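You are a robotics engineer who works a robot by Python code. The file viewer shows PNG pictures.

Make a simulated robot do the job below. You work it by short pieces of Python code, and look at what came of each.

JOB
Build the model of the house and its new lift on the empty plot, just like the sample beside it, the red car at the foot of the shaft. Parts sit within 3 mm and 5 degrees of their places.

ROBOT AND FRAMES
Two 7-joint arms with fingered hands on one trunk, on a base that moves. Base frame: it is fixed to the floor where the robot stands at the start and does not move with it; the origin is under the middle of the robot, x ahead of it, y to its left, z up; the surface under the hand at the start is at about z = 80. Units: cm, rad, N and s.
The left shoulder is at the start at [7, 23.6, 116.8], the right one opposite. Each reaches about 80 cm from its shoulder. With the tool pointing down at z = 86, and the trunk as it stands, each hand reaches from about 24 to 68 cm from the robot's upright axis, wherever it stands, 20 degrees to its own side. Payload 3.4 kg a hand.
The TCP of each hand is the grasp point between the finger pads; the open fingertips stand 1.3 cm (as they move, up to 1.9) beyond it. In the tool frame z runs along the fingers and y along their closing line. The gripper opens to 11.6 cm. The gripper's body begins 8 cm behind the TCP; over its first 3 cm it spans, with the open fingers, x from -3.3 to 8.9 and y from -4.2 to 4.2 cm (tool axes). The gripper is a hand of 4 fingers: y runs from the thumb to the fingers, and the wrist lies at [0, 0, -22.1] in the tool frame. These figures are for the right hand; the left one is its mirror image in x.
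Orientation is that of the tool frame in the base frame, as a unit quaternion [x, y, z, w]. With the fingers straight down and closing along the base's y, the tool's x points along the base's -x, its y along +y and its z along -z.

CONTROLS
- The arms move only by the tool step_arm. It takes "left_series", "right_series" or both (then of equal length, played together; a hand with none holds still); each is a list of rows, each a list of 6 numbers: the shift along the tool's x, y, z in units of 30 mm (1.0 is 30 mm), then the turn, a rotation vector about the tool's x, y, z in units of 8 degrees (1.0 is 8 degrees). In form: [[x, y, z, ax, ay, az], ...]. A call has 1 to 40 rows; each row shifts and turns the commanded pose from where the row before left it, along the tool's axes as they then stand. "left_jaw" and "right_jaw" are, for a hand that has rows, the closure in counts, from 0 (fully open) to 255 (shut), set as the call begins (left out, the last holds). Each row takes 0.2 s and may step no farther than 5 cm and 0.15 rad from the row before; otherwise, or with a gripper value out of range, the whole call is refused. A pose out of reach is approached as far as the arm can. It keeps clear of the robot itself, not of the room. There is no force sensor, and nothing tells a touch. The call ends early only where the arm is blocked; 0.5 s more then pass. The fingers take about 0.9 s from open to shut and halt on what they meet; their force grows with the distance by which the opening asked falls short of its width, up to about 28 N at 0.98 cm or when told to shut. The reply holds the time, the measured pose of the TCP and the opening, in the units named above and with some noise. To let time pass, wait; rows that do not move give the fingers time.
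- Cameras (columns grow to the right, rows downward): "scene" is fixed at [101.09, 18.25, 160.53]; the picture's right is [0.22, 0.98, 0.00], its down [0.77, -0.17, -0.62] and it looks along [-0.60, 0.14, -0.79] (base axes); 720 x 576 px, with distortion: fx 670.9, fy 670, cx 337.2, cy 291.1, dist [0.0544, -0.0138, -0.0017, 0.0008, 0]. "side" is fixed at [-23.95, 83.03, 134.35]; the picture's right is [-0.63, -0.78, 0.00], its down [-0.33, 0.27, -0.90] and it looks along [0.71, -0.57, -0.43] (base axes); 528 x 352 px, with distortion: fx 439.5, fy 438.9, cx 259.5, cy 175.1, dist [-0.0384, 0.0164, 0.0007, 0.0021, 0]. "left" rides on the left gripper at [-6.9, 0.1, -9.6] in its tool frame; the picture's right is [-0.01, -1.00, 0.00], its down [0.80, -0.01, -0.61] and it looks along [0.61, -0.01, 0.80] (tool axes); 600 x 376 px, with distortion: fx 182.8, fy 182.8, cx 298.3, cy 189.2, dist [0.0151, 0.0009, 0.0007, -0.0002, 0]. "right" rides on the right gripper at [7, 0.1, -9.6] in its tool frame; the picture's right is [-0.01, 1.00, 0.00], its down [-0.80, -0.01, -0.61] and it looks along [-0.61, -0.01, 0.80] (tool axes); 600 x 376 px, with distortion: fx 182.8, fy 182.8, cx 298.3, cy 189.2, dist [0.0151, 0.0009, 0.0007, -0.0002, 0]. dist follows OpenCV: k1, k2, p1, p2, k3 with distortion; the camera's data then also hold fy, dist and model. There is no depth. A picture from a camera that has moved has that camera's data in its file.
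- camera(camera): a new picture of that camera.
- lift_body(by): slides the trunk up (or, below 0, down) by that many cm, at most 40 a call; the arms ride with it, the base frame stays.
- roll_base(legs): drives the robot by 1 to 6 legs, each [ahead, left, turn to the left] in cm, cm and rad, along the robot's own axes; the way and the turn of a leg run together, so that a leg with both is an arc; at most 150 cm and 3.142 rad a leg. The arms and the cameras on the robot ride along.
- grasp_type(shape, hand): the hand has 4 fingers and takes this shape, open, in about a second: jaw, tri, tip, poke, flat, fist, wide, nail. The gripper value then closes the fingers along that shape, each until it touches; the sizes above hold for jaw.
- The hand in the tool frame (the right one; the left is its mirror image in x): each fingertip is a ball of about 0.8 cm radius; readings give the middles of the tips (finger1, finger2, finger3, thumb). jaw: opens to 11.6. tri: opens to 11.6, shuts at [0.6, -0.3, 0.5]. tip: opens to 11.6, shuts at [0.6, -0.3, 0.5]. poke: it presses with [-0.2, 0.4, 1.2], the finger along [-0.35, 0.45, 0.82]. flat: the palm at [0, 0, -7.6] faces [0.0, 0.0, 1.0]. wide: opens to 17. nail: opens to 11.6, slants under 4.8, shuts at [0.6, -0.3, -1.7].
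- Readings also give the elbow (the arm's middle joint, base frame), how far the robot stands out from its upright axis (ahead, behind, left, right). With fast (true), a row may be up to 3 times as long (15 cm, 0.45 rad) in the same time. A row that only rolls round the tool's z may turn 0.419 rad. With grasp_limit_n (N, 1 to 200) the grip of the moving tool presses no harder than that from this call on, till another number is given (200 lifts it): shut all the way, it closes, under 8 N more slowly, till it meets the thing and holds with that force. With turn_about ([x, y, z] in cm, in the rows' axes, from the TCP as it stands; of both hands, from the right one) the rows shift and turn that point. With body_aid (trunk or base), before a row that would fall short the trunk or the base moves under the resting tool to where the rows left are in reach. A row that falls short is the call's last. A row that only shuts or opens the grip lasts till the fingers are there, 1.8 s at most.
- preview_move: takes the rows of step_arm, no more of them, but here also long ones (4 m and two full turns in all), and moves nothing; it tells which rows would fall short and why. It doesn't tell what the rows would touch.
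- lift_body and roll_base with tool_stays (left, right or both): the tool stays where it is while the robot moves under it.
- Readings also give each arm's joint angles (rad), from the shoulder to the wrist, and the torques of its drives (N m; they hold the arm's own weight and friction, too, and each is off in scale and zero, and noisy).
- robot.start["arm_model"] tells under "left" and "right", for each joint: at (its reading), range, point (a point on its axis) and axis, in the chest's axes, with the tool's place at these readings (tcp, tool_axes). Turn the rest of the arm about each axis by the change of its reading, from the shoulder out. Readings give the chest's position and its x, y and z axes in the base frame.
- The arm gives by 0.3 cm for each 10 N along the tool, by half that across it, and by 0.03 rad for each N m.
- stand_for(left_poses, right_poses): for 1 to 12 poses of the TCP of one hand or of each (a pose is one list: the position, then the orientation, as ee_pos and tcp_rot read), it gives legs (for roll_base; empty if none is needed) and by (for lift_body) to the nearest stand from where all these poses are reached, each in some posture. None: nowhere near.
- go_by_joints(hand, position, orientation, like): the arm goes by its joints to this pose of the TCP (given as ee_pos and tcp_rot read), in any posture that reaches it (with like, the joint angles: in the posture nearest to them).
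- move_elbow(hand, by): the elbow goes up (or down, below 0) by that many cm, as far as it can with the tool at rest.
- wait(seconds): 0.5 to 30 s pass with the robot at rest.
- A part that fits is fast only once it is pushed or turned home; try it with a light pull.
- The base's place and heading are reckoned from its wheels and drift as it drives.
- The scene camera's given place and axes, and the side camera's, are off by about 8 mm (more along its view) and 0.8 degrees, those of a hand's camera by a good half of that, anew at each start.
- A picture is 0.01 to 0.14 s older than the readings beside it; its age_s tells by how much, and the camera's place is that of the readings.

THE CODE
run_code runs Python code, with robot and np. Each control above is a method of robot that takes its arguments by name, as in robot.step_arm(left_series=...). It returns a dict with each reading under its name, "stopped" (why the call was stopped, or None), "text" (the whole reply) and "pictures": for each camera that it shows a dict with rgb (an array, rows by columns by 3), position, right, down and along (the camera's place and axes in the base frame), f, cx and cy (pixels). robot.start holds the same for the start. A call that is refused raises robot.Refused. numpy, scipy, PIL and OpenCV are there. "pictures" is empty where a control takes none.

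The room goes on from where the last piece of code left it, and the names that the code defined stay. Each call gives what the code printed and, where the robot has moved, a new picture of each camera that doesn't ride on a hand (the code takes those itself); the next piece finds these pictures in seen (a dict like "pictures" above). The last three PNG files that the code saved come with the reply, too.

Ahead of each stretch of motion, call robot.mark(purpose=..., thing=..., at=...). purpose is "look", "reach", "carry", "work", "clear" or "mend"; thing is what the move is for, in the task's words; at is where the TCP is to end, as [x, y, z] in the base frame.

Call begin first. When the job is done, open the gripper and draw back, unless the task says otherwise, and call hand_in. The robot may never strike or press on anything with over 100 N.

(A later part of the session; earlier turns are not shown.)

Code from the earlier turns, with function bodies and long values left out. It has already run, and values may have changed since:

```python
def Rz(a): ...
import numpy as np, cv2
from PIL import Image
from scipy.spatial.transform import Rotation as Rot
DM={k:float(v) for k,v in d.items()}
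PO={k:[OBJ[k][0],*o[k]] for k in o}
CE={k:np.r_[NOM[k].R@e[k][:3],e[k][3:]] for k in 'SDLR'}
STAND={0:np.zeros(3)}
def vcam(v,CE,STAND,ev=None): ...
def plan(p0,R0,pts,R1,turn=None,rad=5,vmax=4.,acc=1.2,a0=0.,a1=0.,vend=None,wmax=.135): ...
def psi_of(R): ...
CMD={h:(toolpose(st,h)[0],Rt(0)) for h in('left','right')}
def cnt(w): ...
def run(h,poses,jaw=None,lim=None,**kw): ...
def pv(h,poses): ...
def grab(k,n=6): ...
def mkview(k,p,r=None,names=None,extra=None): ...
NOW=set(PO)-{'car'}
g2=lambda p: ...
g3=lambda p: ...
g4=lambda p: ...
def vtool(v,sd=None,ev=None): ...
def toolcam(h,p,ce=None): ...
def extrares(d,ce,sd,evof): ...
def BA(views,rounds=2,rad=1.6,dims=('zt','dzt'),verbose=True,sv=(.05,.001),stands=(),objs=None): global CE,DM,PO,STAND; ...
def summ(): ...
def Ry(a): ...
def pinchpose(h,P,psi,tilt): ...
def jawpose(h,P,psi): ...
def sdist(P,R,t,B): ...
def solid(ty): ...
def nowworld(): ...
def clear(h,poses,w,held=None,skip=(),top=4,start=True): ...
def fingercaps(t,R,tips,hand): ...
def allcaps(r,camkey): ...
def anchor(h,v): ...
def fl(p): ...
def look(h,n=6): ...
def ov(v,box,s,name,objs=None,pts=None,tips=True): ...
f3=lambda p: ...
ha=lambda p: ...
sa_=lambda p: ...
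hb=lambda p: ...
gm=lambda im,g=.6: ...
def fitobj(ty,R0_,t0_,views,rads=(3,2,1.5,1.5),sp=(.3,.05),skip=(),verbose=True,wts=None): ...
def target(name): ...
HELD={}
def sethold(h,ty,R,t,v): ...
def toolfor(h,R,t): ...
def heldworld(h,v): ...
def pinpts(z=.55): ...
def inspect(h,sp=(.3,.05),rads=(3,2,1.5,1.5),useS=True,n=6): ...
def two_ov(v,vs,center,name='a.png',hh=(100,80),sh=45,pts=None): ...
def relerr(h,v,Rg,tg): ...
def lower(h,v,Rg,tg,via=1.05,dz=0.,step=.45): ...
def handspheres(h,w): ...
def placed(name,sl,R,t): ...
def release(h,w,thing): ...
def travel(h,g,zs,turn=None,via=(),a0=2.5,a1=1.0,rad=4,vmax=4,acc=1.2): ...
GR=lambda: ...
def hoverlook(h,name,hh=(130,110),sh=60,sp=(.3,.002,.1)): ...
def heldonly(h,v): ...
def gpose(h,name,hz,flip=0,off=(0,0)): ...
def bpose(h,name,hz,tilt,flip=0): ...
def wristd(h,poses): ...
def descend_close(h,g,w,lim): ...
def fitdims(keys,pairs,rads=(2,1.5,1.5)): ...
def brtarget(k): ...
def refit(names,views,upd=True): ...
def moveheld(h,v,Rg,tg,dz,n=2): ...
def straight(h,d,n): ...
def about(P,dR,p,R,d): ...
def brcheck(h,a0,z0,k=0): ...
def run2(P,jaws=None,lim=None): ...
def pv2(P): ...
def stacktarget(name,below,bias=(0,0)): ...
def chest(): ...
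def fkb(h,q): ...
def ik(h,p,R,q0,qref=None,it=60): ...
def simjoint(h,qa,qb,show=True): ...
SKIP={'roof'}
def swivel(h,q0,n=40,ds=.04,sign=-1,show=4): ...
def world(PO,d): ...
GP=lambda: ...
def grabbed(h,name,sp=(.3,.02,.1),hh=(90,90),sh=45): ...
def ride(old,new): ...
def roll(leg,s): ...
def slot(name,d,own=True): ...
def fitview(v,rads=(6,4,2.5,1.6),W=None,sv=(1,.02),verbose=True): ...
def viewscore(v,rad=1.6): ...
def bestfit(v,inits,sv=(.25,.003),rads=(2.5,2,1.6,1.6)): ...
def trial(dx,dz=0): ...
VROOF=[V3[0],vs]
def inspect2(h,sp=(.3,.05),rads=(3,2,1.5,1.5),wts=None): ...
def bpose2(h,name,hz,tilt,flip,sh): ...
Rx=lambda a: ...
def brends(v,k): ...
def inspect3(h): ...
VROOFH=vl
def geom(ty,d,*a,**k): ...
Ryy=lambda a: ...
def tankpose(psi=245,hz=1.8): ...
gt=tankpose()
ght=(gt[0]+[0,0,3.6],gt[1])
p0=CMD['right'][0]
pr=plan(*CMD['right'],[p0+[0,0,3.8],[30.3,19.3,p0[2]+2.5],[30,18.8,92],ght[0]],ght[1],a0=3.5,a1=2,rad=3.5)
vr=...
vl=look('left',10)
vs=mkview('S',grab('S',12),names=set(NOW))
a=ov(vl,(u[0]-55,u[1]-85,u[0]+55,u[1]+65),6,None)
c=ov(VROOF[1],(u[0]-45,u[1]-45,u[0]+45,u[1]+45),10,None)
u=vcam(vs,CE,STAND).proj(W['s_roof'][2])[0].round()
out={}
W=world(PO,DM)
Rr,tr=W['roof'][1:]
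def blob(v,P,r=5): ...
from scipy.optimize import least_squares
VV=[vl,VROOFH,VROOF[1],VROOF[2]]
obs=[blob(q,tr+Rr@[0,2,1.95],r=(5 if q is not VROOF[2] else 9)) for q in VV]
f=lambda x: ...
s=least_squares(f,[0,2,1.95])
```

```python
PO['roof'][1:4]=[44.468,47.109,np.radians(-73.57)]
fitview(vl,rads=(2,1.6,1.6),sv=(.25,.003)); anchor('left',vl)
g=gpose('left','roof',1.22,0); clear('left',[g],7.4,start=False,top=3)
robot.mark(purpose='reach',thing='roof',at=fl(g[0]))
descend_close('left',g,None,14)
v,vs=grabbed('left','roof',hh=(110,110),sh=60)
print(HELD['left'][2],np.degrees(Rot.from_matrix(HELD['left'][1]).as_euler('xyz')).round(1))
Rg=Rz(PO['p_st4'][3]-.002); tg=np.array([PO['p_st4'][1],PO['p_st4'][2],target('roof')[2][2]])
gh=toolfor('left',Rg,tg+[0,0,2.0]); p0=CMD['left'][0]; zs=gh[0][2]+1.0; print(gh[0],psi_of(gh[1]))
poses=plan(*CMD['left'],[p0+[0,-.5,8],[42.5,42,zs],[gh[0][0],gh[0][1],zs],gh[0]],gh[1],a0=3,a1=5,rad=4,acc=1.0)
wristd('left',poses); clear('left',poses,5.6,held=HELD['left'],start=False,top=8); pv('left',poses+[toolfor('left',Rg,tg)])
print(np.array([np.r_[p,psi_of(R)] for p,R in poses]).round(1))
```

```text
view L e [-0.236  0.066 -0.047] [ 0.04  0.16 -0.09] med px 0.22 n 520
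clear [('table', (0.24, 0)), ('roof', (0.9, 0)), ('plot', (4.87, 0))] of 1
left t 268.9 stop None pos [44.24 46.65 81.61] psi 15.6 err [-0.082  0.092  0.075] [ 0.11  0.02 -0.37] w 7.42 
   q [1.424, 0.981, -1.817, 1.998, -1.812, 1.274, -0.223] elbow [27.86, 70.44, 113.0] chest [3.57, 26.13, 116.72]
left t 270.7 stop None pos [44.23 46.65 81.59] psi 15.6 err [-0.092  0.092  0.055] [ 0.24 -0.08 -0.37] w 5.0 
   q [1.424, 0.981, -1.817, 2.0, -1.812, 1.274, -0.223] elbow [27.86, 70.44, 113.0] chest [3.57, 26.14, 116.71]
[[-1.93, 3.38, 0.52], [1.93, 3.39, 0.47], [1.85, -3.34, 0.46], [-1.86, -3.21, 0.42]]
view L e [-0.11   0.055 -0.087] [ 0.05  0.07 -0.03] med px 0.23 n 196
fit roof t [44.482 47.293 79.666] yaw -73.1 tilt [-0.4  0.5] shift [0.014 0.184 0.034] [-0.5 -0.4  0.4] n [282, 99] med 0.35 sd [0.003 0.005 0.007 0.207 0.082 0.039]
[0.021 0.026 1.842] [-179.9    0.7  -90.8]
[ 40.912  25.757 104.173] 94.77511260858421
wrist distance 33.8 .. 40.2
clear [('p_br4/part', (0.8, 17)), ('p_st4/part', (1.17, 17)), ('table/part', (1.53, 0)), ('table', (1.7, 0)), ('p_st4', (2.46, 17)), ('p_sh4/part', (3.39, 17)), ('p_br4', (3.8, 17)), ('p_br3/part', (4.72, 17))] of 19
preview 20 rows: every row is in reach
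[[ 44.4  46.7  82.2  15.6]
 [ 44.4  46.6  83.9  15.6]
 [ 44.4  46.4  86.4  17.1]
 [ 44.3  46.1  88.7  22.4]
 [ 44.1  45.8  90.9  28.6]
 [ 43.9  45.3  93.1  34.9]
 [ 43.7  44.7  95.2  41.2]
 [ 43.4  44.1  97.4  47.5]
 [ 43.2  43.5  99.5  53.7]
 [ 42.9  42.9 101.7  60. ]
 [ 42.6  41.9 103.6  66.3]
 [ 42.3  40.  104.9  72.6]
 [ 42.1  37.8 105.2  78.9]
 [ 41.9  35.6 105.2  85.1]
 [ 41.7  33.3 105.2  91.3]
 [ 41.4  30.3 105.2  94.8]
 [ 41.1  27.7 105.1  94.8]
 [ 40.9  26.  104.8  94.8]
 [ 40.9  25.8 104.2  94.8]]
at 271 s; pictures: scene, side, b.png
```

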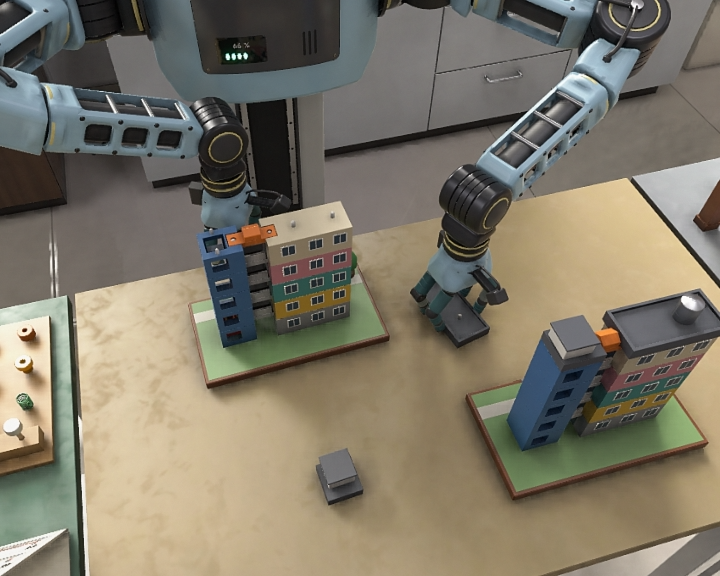

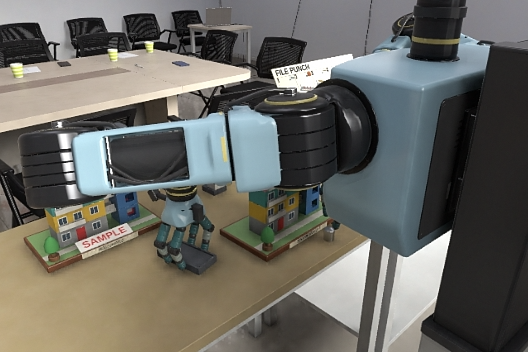

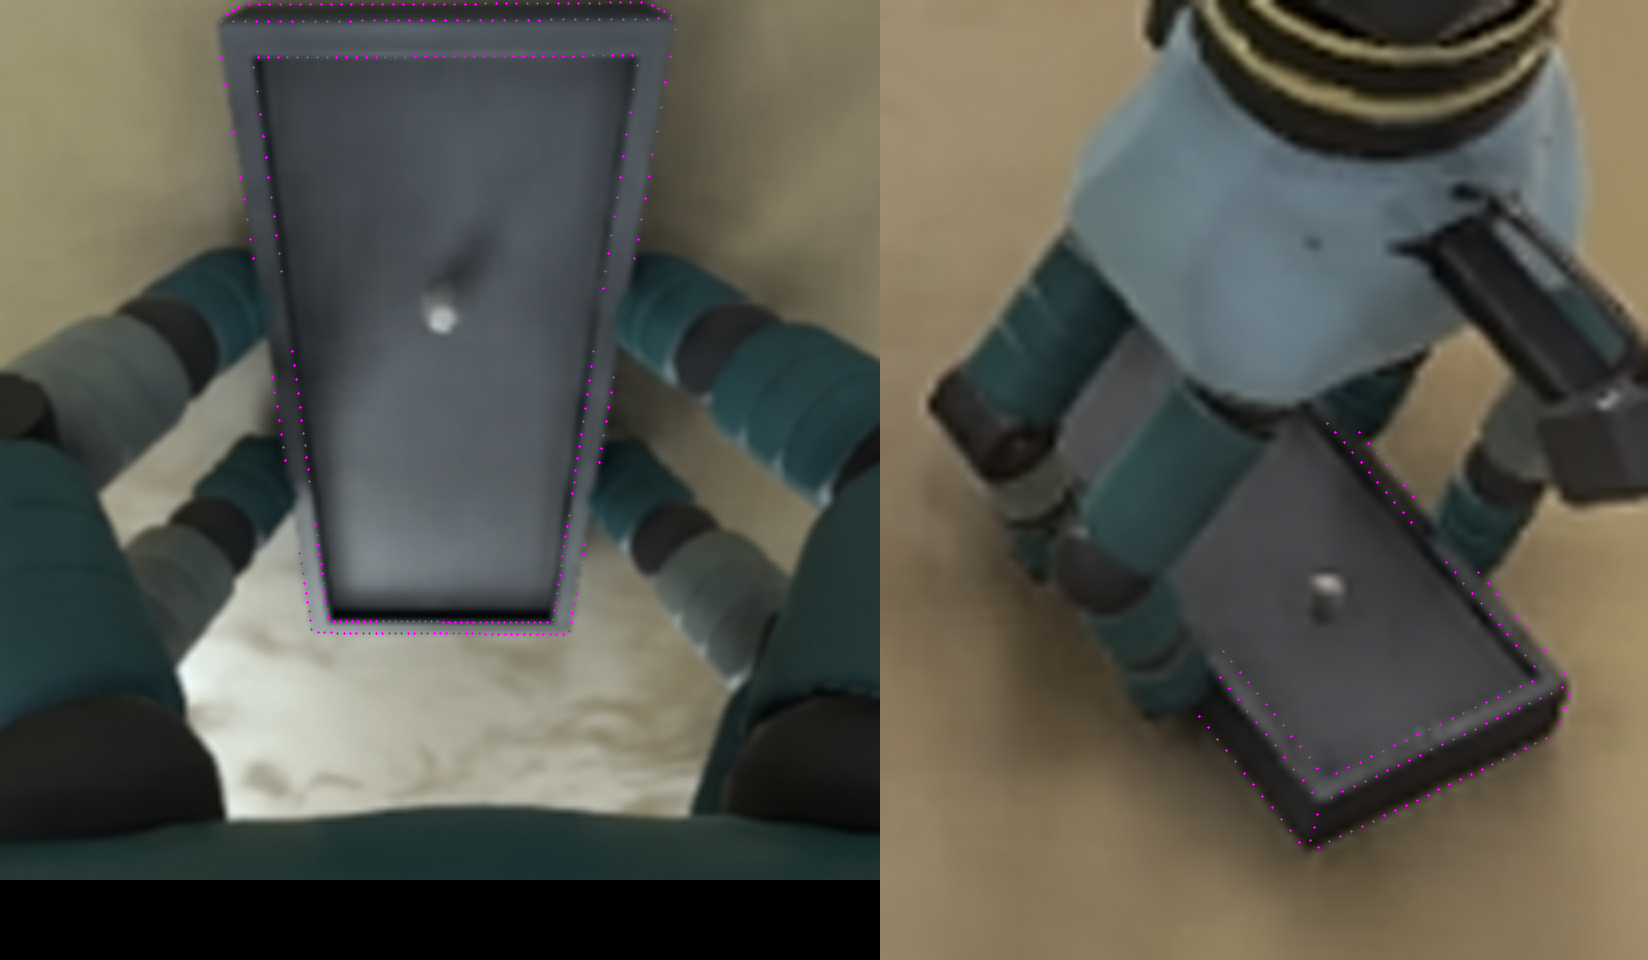

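```python
robot.mark(purpose='carry',thing='roof',at=fl(toolfor('left',Rg,tg)[0]))
run('left',poses)
v,vs=inspect3('left')
R_,t_=fitobj(*v['extra']['held'],[v,vs],sp=(.1,.02),rads=(2,1.5,1.2))
refit(['p_st4','p_sh4'],[v,vs],upd=False)
relerr('left',v,Rg,tg); print(Rg.T@(t_-tg)); two_ov(v,vs,tg+[0,0,1.],hh=(130,110),sh=65)
ov(v,(0,0,600,376),3,'b.png')
```

```text
left t 275.0 stop None pos [ 40.95  25.57 104.35] psi 95.0 err [ 0.038 -0.187  0.177] [-0.04 -0.02  0.25] w 4.99 
   q [1.857, 0.339, -1.557, 1.827, -1.272, 1.606, 1.592] elbow [36.17, 55.62, 124.81] chest [3.49, 25.95, 116.97]
214 [-0.084 -0.011  0.246] [ 0.18  0.15 -0.14]
213 [-0.084 -0.012  0.248] [ 0.18  0.15 -0.14]
146 [-0.068 -0.397  0.315] [ 0.82  0.16 -0.13]
213 [-0.083 -0.012  0.247] [ 0.18  0.15 -0.14]
actual - commanded [-0.002 -0.25   0.151]
fit roof t [ 41.16   26.02  102.468] yaw 6.2 tilt [ 0.2 -0.2] shift [-0.006  0.01  -0.016] [0.1 0.  0. ] n [312, 124] med 0.5 sd [0.004 0.003 0.006 0.057 0.155 0.037]
fit st t [41.16  26.249 96.502] yaw 6.1 tilt [-0.1 -0.1] shift [-0.012 -0.006 -0.01 ] [ 0.1 -0.1 -0. ] n [53, 123] med 0.27 sd [0.015 0.005 0.018 0.11  0.135 0.118]
fit sh t [42.302 15.305 96.511] yaw 5.9 tilt [-0.1 -0.3] shift [ 0.022  0.022 -0.001] [ 0.3 -0.1 -0.2] n [68, 159] med 0.32 sd [0.012 0.008 0.009 0.13  0.138 0.174]
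part vs seat (seat axes): d [-0.032 -0.243  2.151] rot [0.19 0.16 0.17]
[-0.036 -0.232  2.136]
at 275 s; pictures: scene, side, a.png, b.png
```

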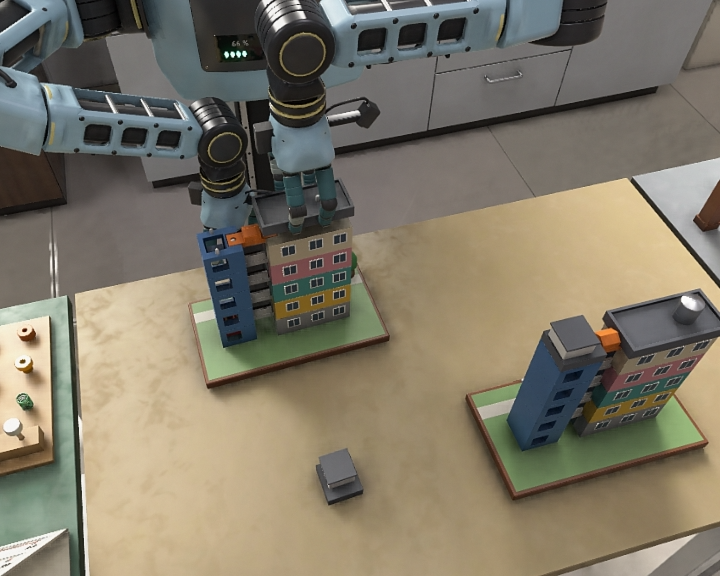

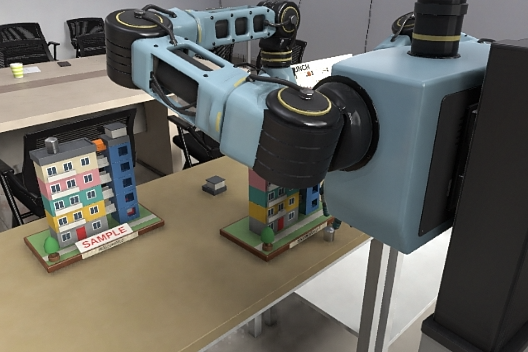

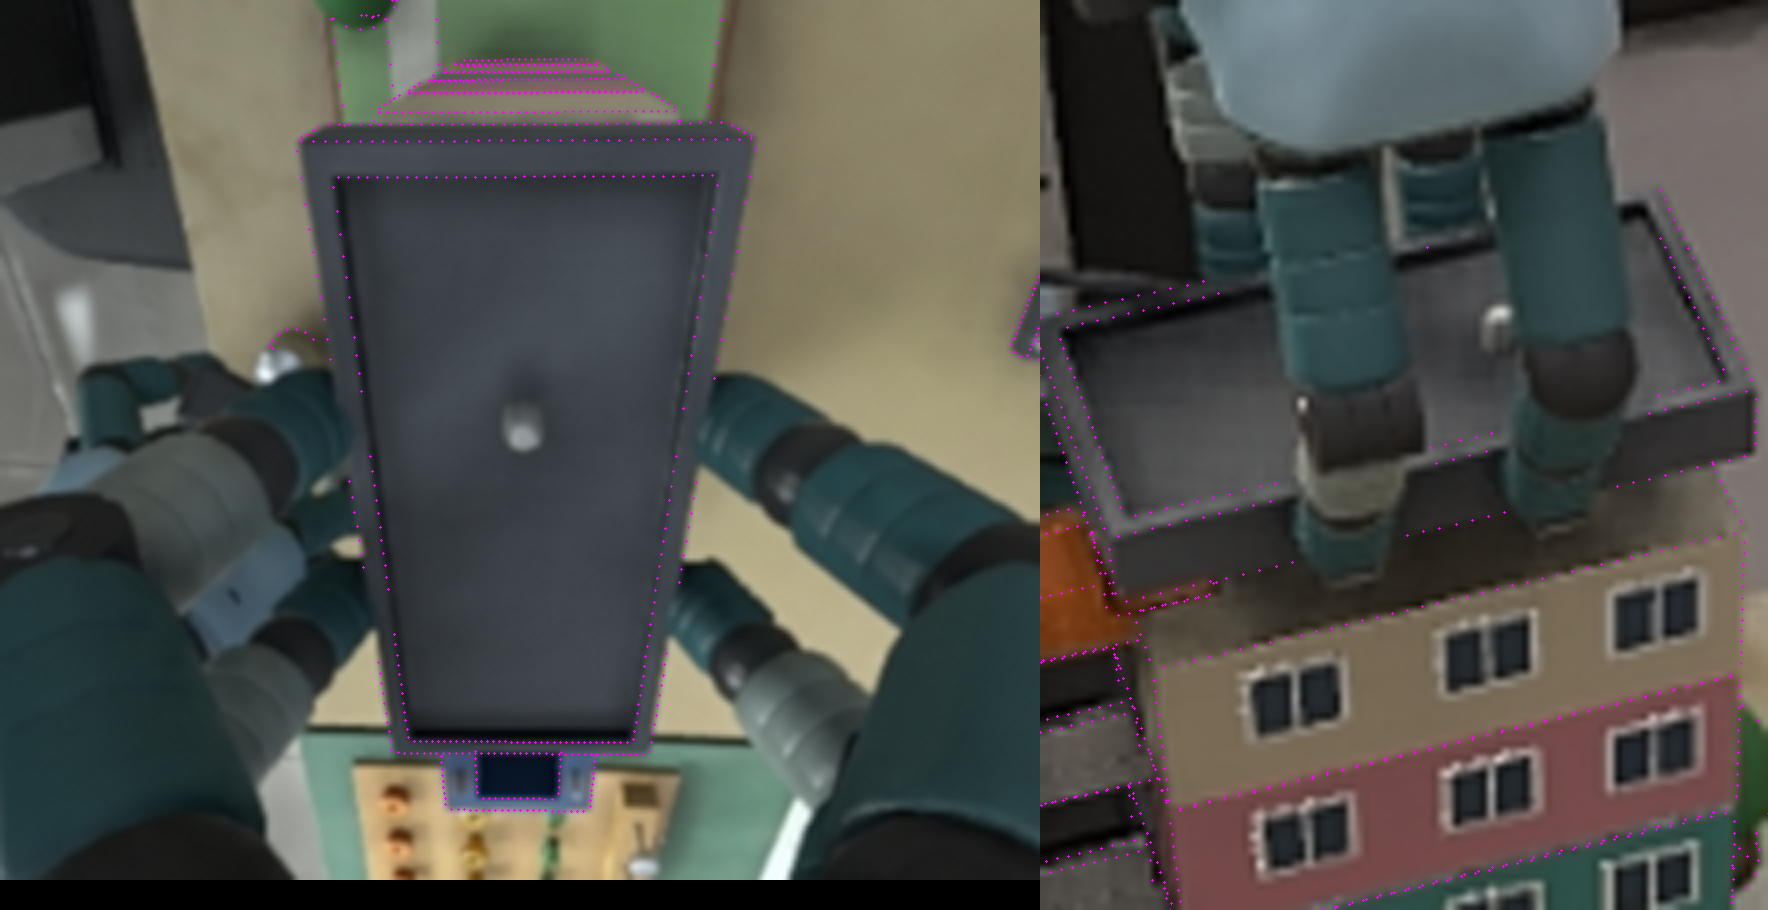

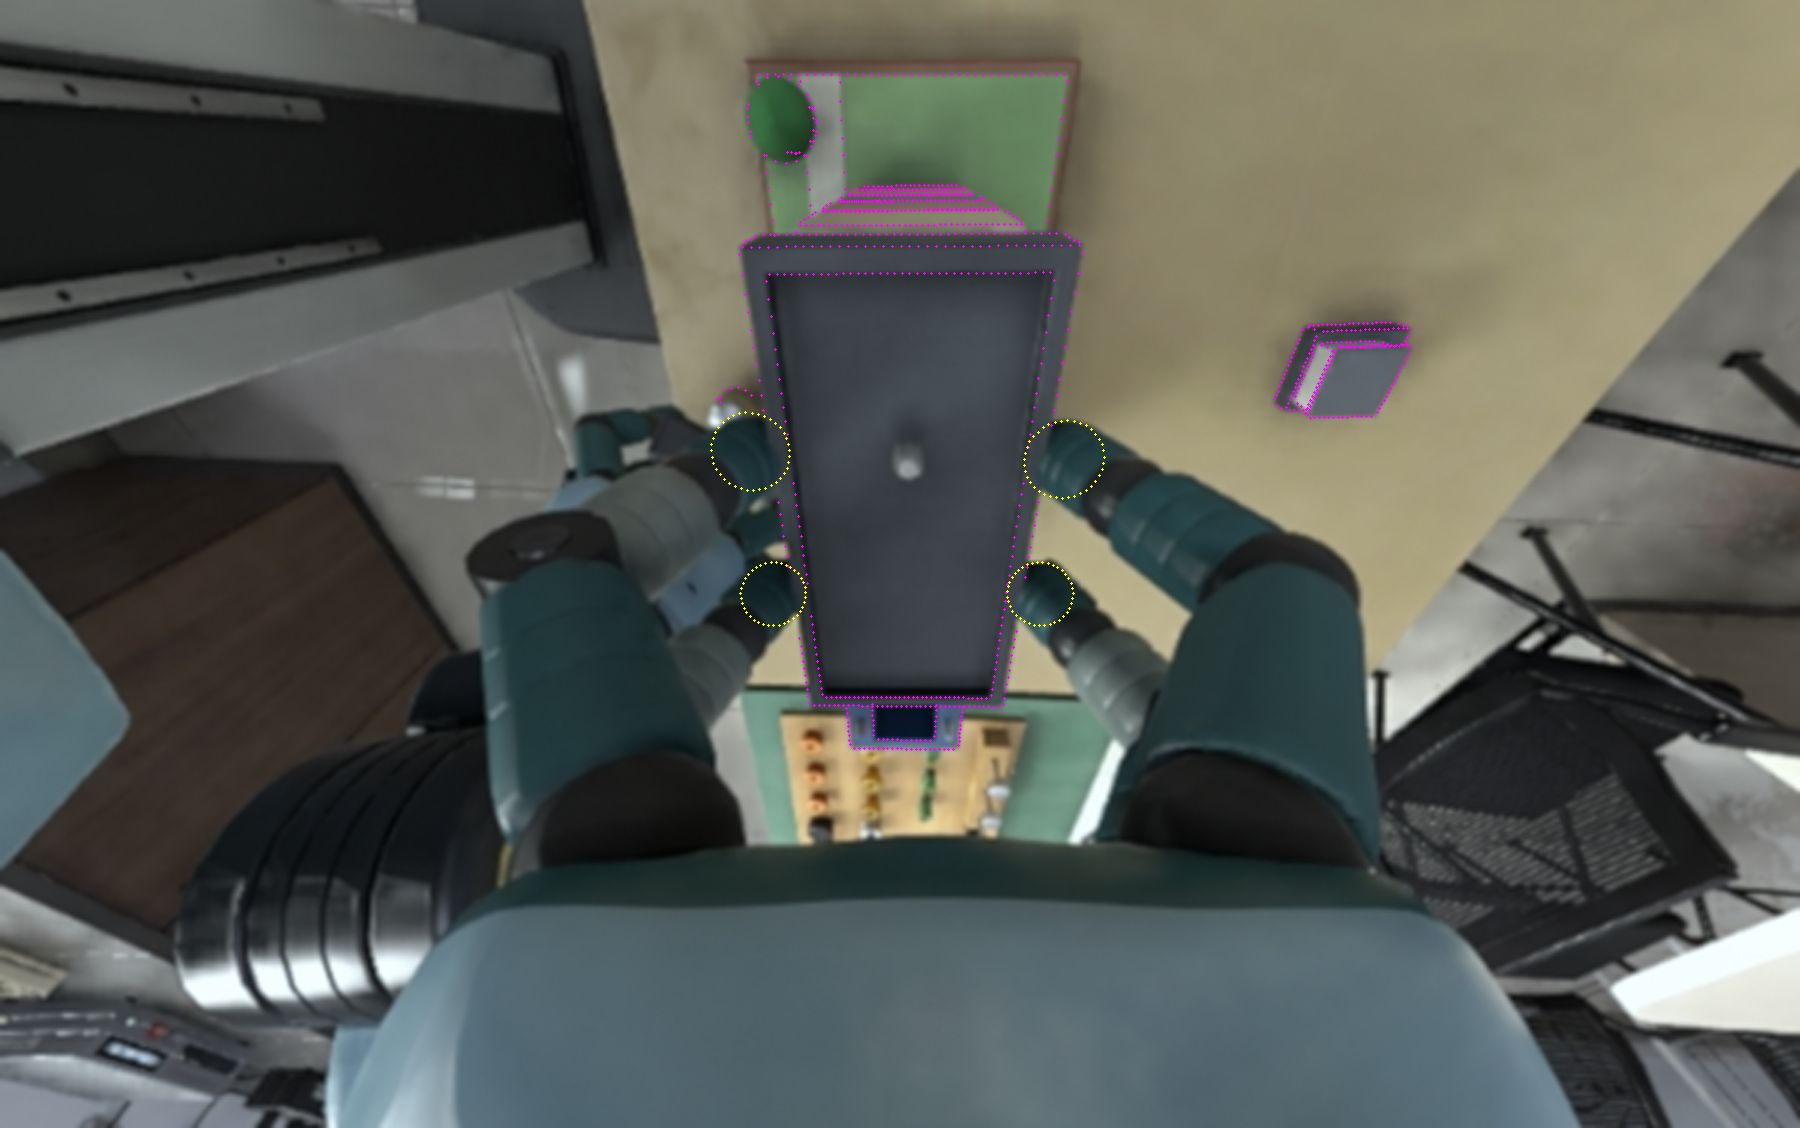

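```python
import inspect
print(DM)
print(PO['p_st4'],PO['p_sh4'],Rg,tg)
v,vs=inspect3('left'); relerr('left',v,Rg,tg)
two_ov(v,vs,tg+[0,0,2],hh=(160,130),sh=70)
```

```text
{'zt': np.float64(79.63193087672656), 'PW': np.float64(14.755812711189572), 'PL': np.float64(26.79112881419662), 'PH': 1.6, 'W': 5.0, 'L': 11.0, 'H': 3.8, 'p1': -1.6, 'p2': 3.6, 'pn': -4.7, 'hp': np.float64(0.5548531705010097), 'hn': np.float64(-0.29740183799237935), 'SW': 4.6, 'SL': 5.0, 'sp': np.float64(1.7634698320923892), 'spy': -0.6, 'sn': 1.7, 'q1': 1.872453943134646, 'qs': -8.130967255573884, 'qx': -0.013110043900448799, 'tx': np.float64(-5.461284229900125), 'ty': np.float64(11.299095424125756), 'hps': np.float64(0.5509989833072819), 'nl': np.float64(1.5966797976978602), 'snl': np.float64(1.5930586966301976), 'nw': 2.1, 'nd': 0.8, 'hw': 2.55, 'GW': 14.0, 'GL': 26.0, 'pa': -5.0, 'pb': -3.21, 'BW': 1.9701808164986836, 'BL': 6.115122567268207, 'BH': 0.7185978464221727, 'RL': 2.735959035045835, 'RT': 0.2874294283323245, 'RH': 1.9368816289682496, 'hr': 0.3448253043774093, 'hs': 4.609686049672709, 'OL': 2.08759598489297, 'OW': 1.3, 'OH': np.float64(1.6637610924998762), 'FW': 5.6, 'FL': 11.6, 'FH': 1.6, 'FT': 0.39, 'CH': np.float64(1.3752529578083925), 'CR': np.float64(3.331095111885503), 'cy': np.float64(-0.6119814605128177), 'CT': np.float64(3.376240913978012), 'CP': np.float64(3.900702982420318), 'KW': 2.2, 'KH': np.float64(2.89204925664562), 'Kr': np.float64(0.5608220857056645), 'KT': np.float64(4.431005931363682), 'Tr': np.float64(1.1639360133173877), 'TH': np.float64(2.5645236800476403), 'Er': np.float64(1.0907519552403178), 'EH': np.float64(1.0685258734344452), 'ER': np.float64(1.4209270424949074), 'EZ': np.float64(2.9398469189432945), 'Ek': np.float64(1.5130835341752997), 'hy': 3.5, 'sy': -7.5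, 'fy': 3.5, 'fpy': 2.0, 'fph': np.float64(1.9198006004395904), 'Hp': np.float64(3.836237614587241), 'dzt': np.float64(0.1628665152065158), 'OE': 1.6072809374427877, 'OR': 2.1427305480008942, 'OB': 6.08875078867933, 'OD': 0.7354242488190491, 'OX': 1.9612537656267328}
['st', 41.172, 26.255, np.float64(0.10733774899765128), 'st4'] ['sh', 42.28, 15.283, np.float64(0.10559241974565693), 'sh4'] [[ 0.994 -0.105  0.   ]
 [ 0.105  0.994  0.   ]
 [ 0.     0.     1.   ]] [ 41.172  26.255 100.332]
213 [-0.083 -0.013  0.247] [ 0.18  0.15 -0.14]
213 [-0.081 -0.013  0.248] [ 0.18  0.15 -0.15]
145 [-0.068 -0.397  0.316] [ 0.82  0.16 -0.13]
213 [-0.083 -0.013  0.246] [ 0.18  0.15 -0.14]
actual - commanded [-0.    -0.252  0.152]
part vs seat (seat axes): d [-0.03  -0.244  2.152] rot [0.19 0.17 0.16]
at 275 s; pictures: a.png
```

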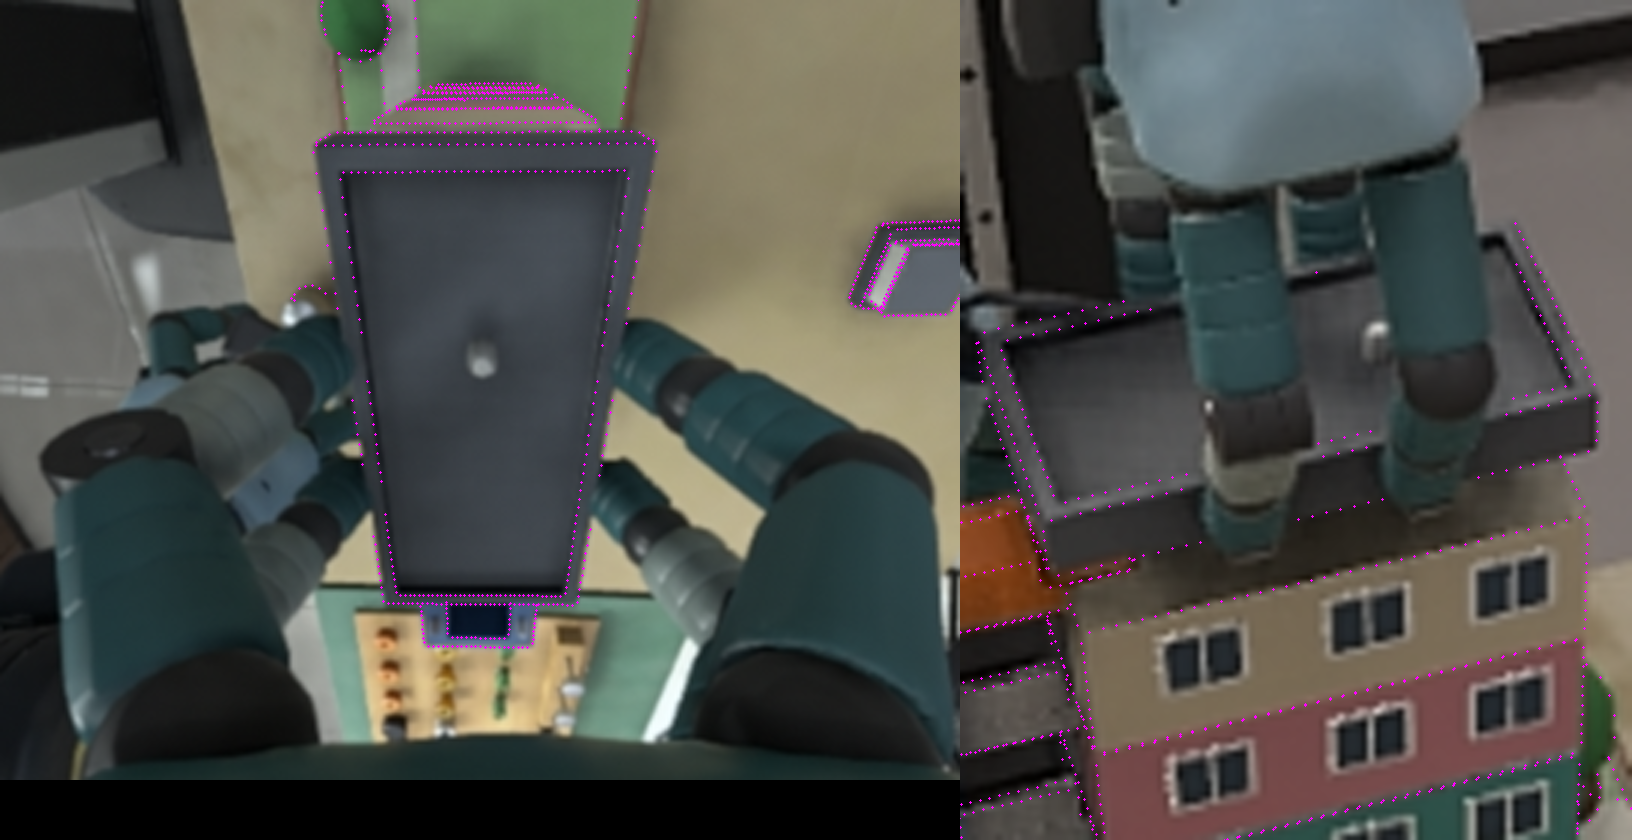

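```python
ty,R,t=v['extra']['held']
R2,t2=fitobj(ty,R,t,[vs],sp=(.3,.002,.01),rads=(3,2,1.5,1.5)); print('scene only', Rg.T@(t2-tg))
ty4,R4,t4=world(PO,DM)['p_st4']
R5,t5=fitobj(ty4,R4,t4,[vs],sp=(.3,.002,.01),skip={'p_st4'},rads=(3,2,1.5,1.5)); print('st4 scene only', Rg.T@(t5-t4))
u=vcam(vs,CE,STAND).proj(tg+[0,0,1])[0]
ov(vs,(u[0]-75,u[1]-50,u[0]+65,u[1]+50),11,'a.png')
```

```text
fit roof t [ 41.208  26.043 102.525] yaw 6.1 tilt [ 0.2 -0.2] shift [0.041 0.034 0.04 ] [ 0.1 -0.  -0.1] n [120] med 0.29 sd [0.072 0.014 0.07  0.104 0.105 0.15 ]
scene only [ 0.014 -0.215  2.193]
fit st t [41.045 26.281 96.404] yaw 6.0 tilt [ 0. -0.] shift [-0.127  0.026 -0.108] [ 0.   0.  -0.1] n [74] med 0.32 sd [0.12  0.028 0.128 0.11  0.113 0.209]
st4 scene only [-0.124  0.039 -0.108]
at 275 s; pictures: a.png
```

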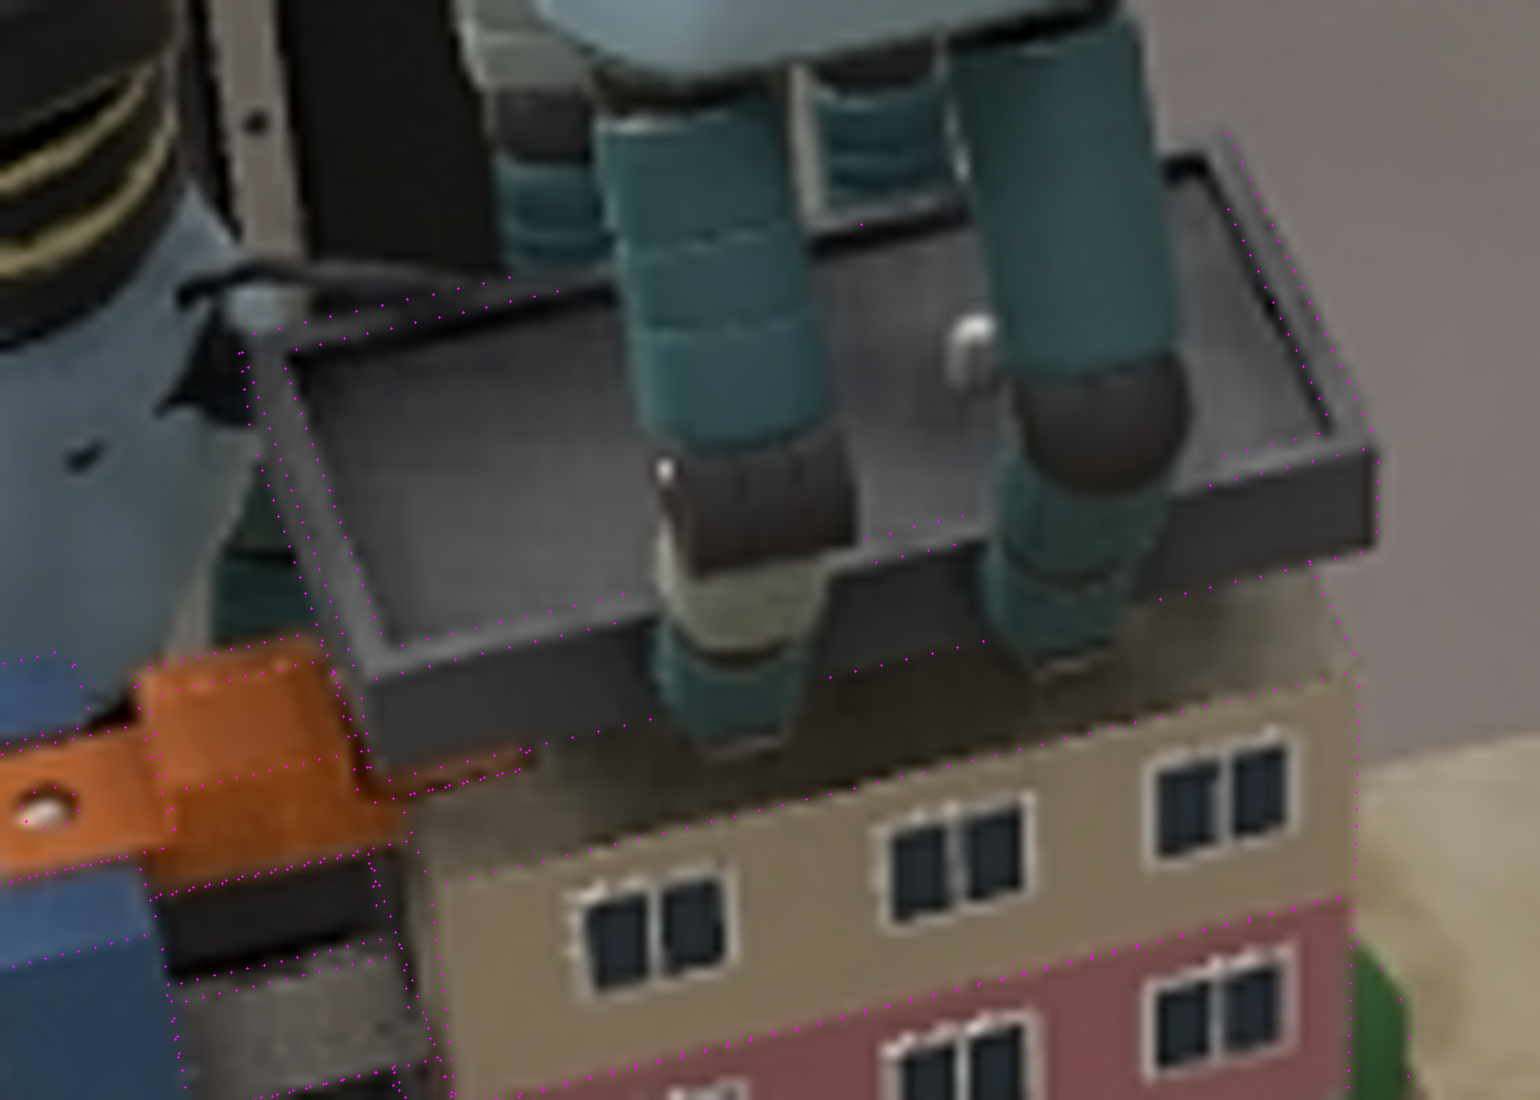

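```python
robot.mark(purpose='carry',thing='roof',at=fl(toolfor('left',Rg,tg)[0]))
moveheld('left',v,Rg,tg+Rg@[0,-.07,0],1.5,n=2)
v,vs=inspect3('left'); relerr('left',v,Rg,tg)
ty,R,t=v['extra']['held']
R2,t2=fitobj(ty,R,t,[vs],sp=(.3,.002,.01),rads=(3,2,1.5,1.5)); print('scene only', Rg.T@(t2-tg))
two_ov(v,vs,tg+[0,0,2],hh=(160,130),sh=70)
```

```text
left t 275.8 stop None pos [ 41.01  25.65 103.57] psi 95.0 err [ 0.091 -0.038 -0.103] [-0.12  0.06  0.25] w 4.99 
   q [1.845, 0.346, -1.566, 1.836, -1.286, 1.593, 1.592] elbow [35.96, 55.87, 124.34] chest [3.48, 25.94, 116.97]
268 [-0.113 -0.117  0.096] [ 0.1   0.13 -0.1 ]
268 [-0.113 -0.117  0.096] [ 0.1   0.13 -0.1 ]
164 [-0.085 -0.558  0.185] [ 0.85  0.16 -0.07]
268 [-0.113 -0.117  0.096] [ 0.1   0.14 -0.1 ]
actual - commanded [ 0.066 -0.068 -0.054]
part vs seat (seat axes): d [ 0.057 -0.142  1.447] rot [0.06 0.08 0.15]
fit roof t [ 41.285  26.16  101.824] yaw 6.1 tilt [ 0.1 -0.1] shift [0.042 0.041 0.046] [ 0.  -0.  -0.1] n [114] med 0.21 sd [0.072 0.014 0.071 0.105 0.105 0.148]
scene only [ 0.102 -0.106  1.492]
at 276 s; pictures: scene, side, a.png
```

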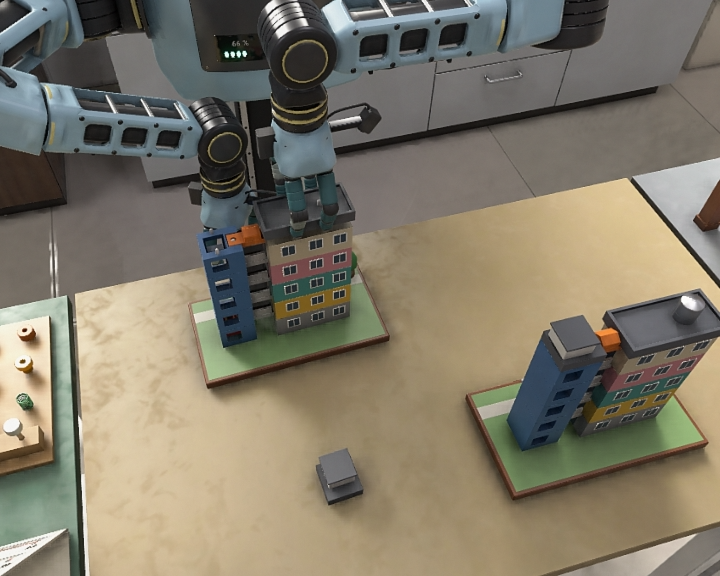

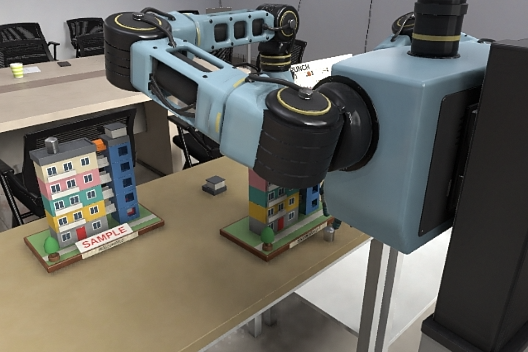

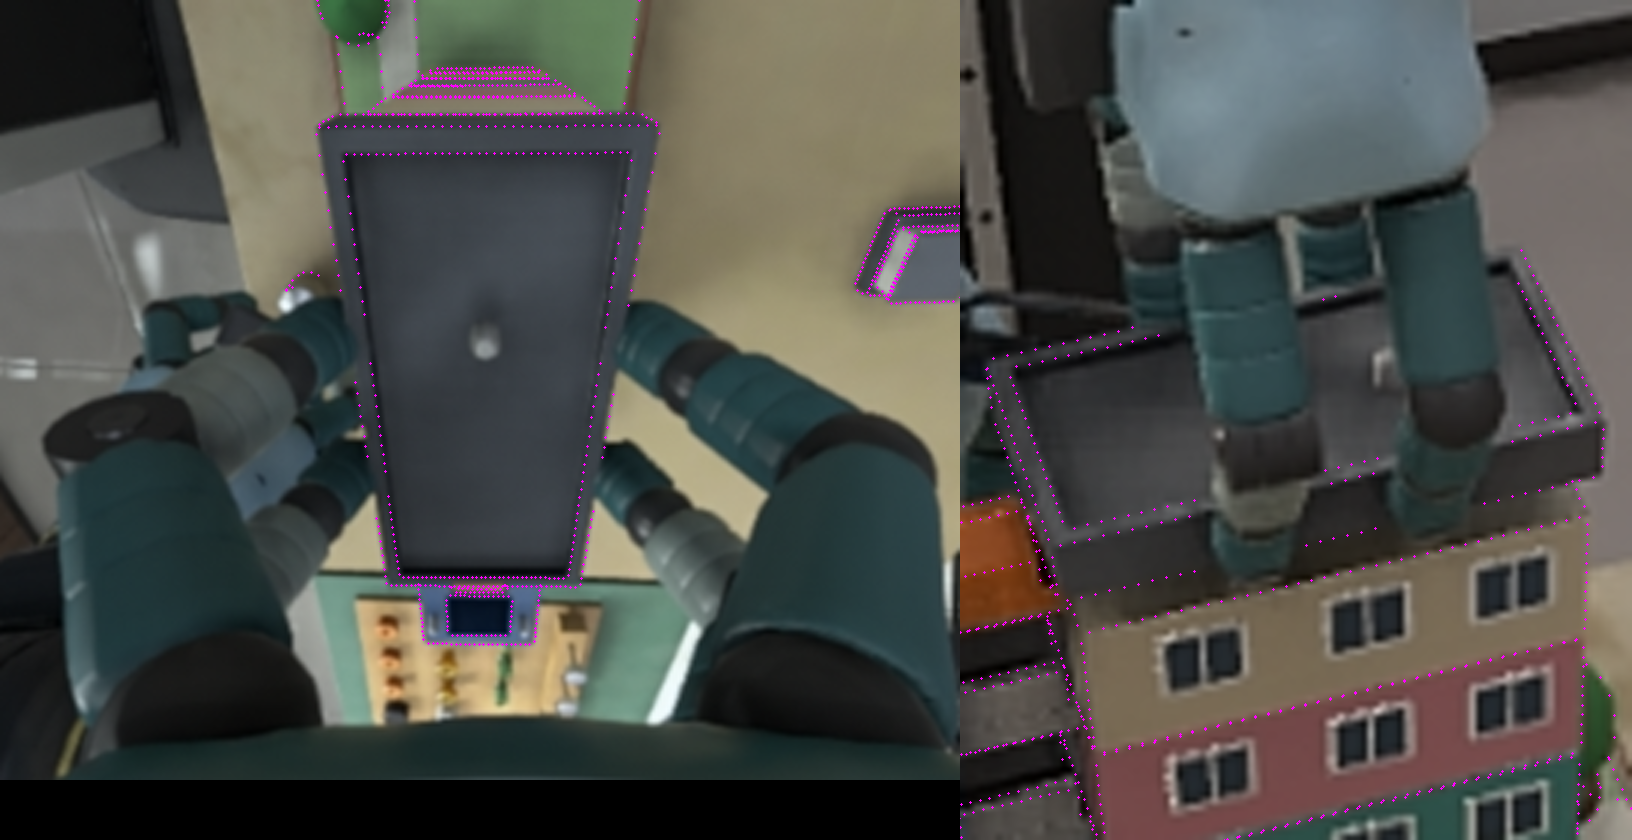

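```python
anchor('left',v)
g1=toolfor('left',Rg,tg+Rg@[0,-.01,0]+[0,0,1.38]); g2=toolfor('left',Rg,tg+Rg@[0,-.01,0]+[0,0,1.05])
run('left',[g1,g2])
v,vs=inspect3('left'); relerr('left',v,Rg,tg)
ty,R,t=v['extra']['held']
R2,t2=fitobj(ty,R,t,[vs],sp=(.3,.002,.01),rads=(3,2,1.5,1.5)); print('scene only', Rg.T@(t2-tg))
two_ov(v,vs,tg+[0,0,2],hh=(160,130),sh=70)
```

```text
left t 276.7 stop None pos [ 41.05  25.76 103.09] psi 94.5 err [ 0.137  0.012 -0.133] [-0.03 -0.34 -0.24] w 4.99 
   q [1.84, 0.353, -1.571, 1.85, -1.299, 1.585, 1.59] elbow [36.18, 55.94, 123.82] chest [3.49, 25.94, 116.97]
212 [-0.048  0.508  0.123] [-0.79  0.15 -0.4 ]
144 [-0.171  0.495  0.126] [-0.09  0.05 -0.12]
210 [-0.147  0.195  0.018] [-0.61 -0.03 -0.09]
230 [-0.122 -0.06   0.107] [-0.11  0.01 -0.11]
actual - commanded [ 0.015  0.088 -0.011]
part vs seat (seat axes): d [0.029 0.07  1.038] rot [-0.2  -0.19 -0.25]
fit roof t [ 41.327  26.309 101.522] yaw 5.7 tilt [-0.2  0.2] shift [ 0.133 -0.019  0.151] [ 0.  -0.  -0.1] n [113] med 0.25 sd [0.072 0.015 0.073 0.105 0.108 0.146]
scene only [0.16  0.037 1.19 ]
at 277 s; pictures: scene, side, a.png
```

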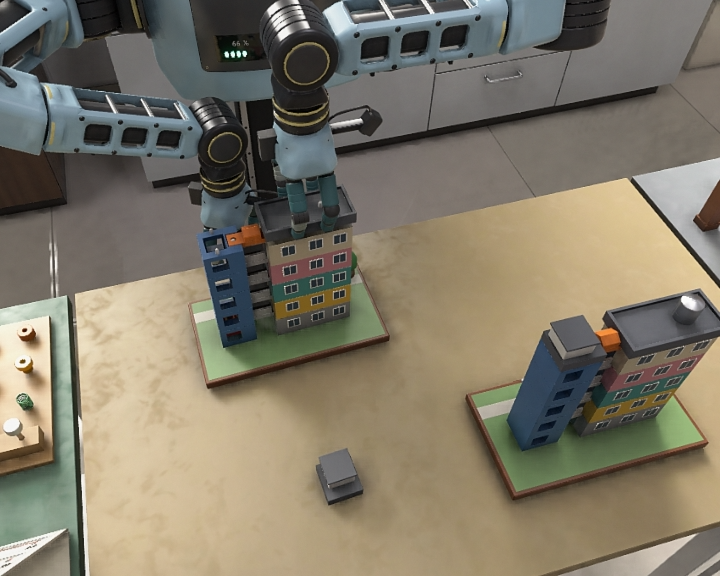

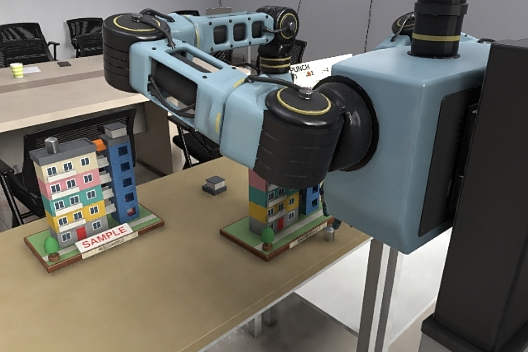

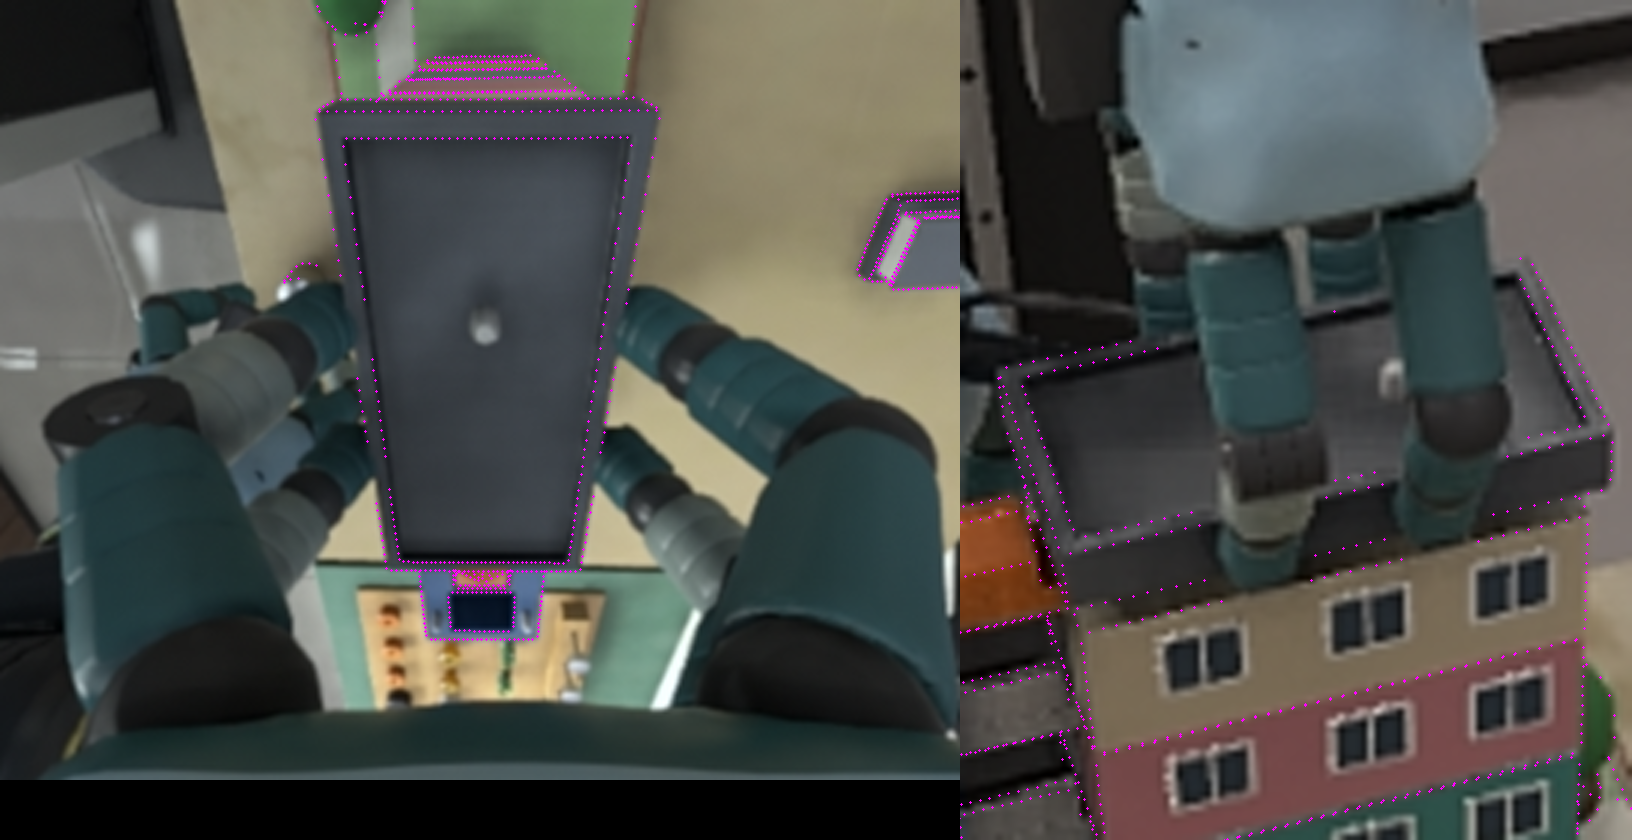

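```python
straight('left',Rg@[-.01,-.03,0]+[0,0,-1.13],3)
v,vs=inspect2('left'); relerr('left',v,Rg,tg)
two_ov(v,vs,tg+[0,0,1],hh=(160,130),sh=70)
```

```text
left t 277.7 stop None pos [ 40.91  25.74 102.18] psi 94.6 err [0.003 0.023 0.087] [-0.03 -0.34 -0.15] w 4.99 
   q [1.826, 0.353, -1.587, 1.861, -1.318, 1.567, 1.595] elbow [36.38, 56.25, 123.63] chest [3.48, 25.95, 116.97]
311 [-0.195  0.099 -0.074] [-0.3   0.13  0.03]
245 [-0.092  0.576 -0.015] [-0.77  0.32 -0.35]
311 [-0.195  0.099 -0.074] [-0.3   0.13  0.03]
311 [-0.195  0.099 -0.074] [-0.3   0.13  0.03]
fit roof t [ 41.157  26.359 100.294] yaw 5.9 tilt [-0.8  0.2] shift [ 0.009 -0.005 -0.041] [ 0.1 -0.6 -0. ] n [306, 112] med 0.63 sd [0.005 0.003 0.006 0.057 0.175 0.038]
part vs seat (seat axes): d [-0.004  0.105 -0.038] rot [-0.33 -0.82 -0.16]
at 278 s; pictures: scene, side, a.png
```

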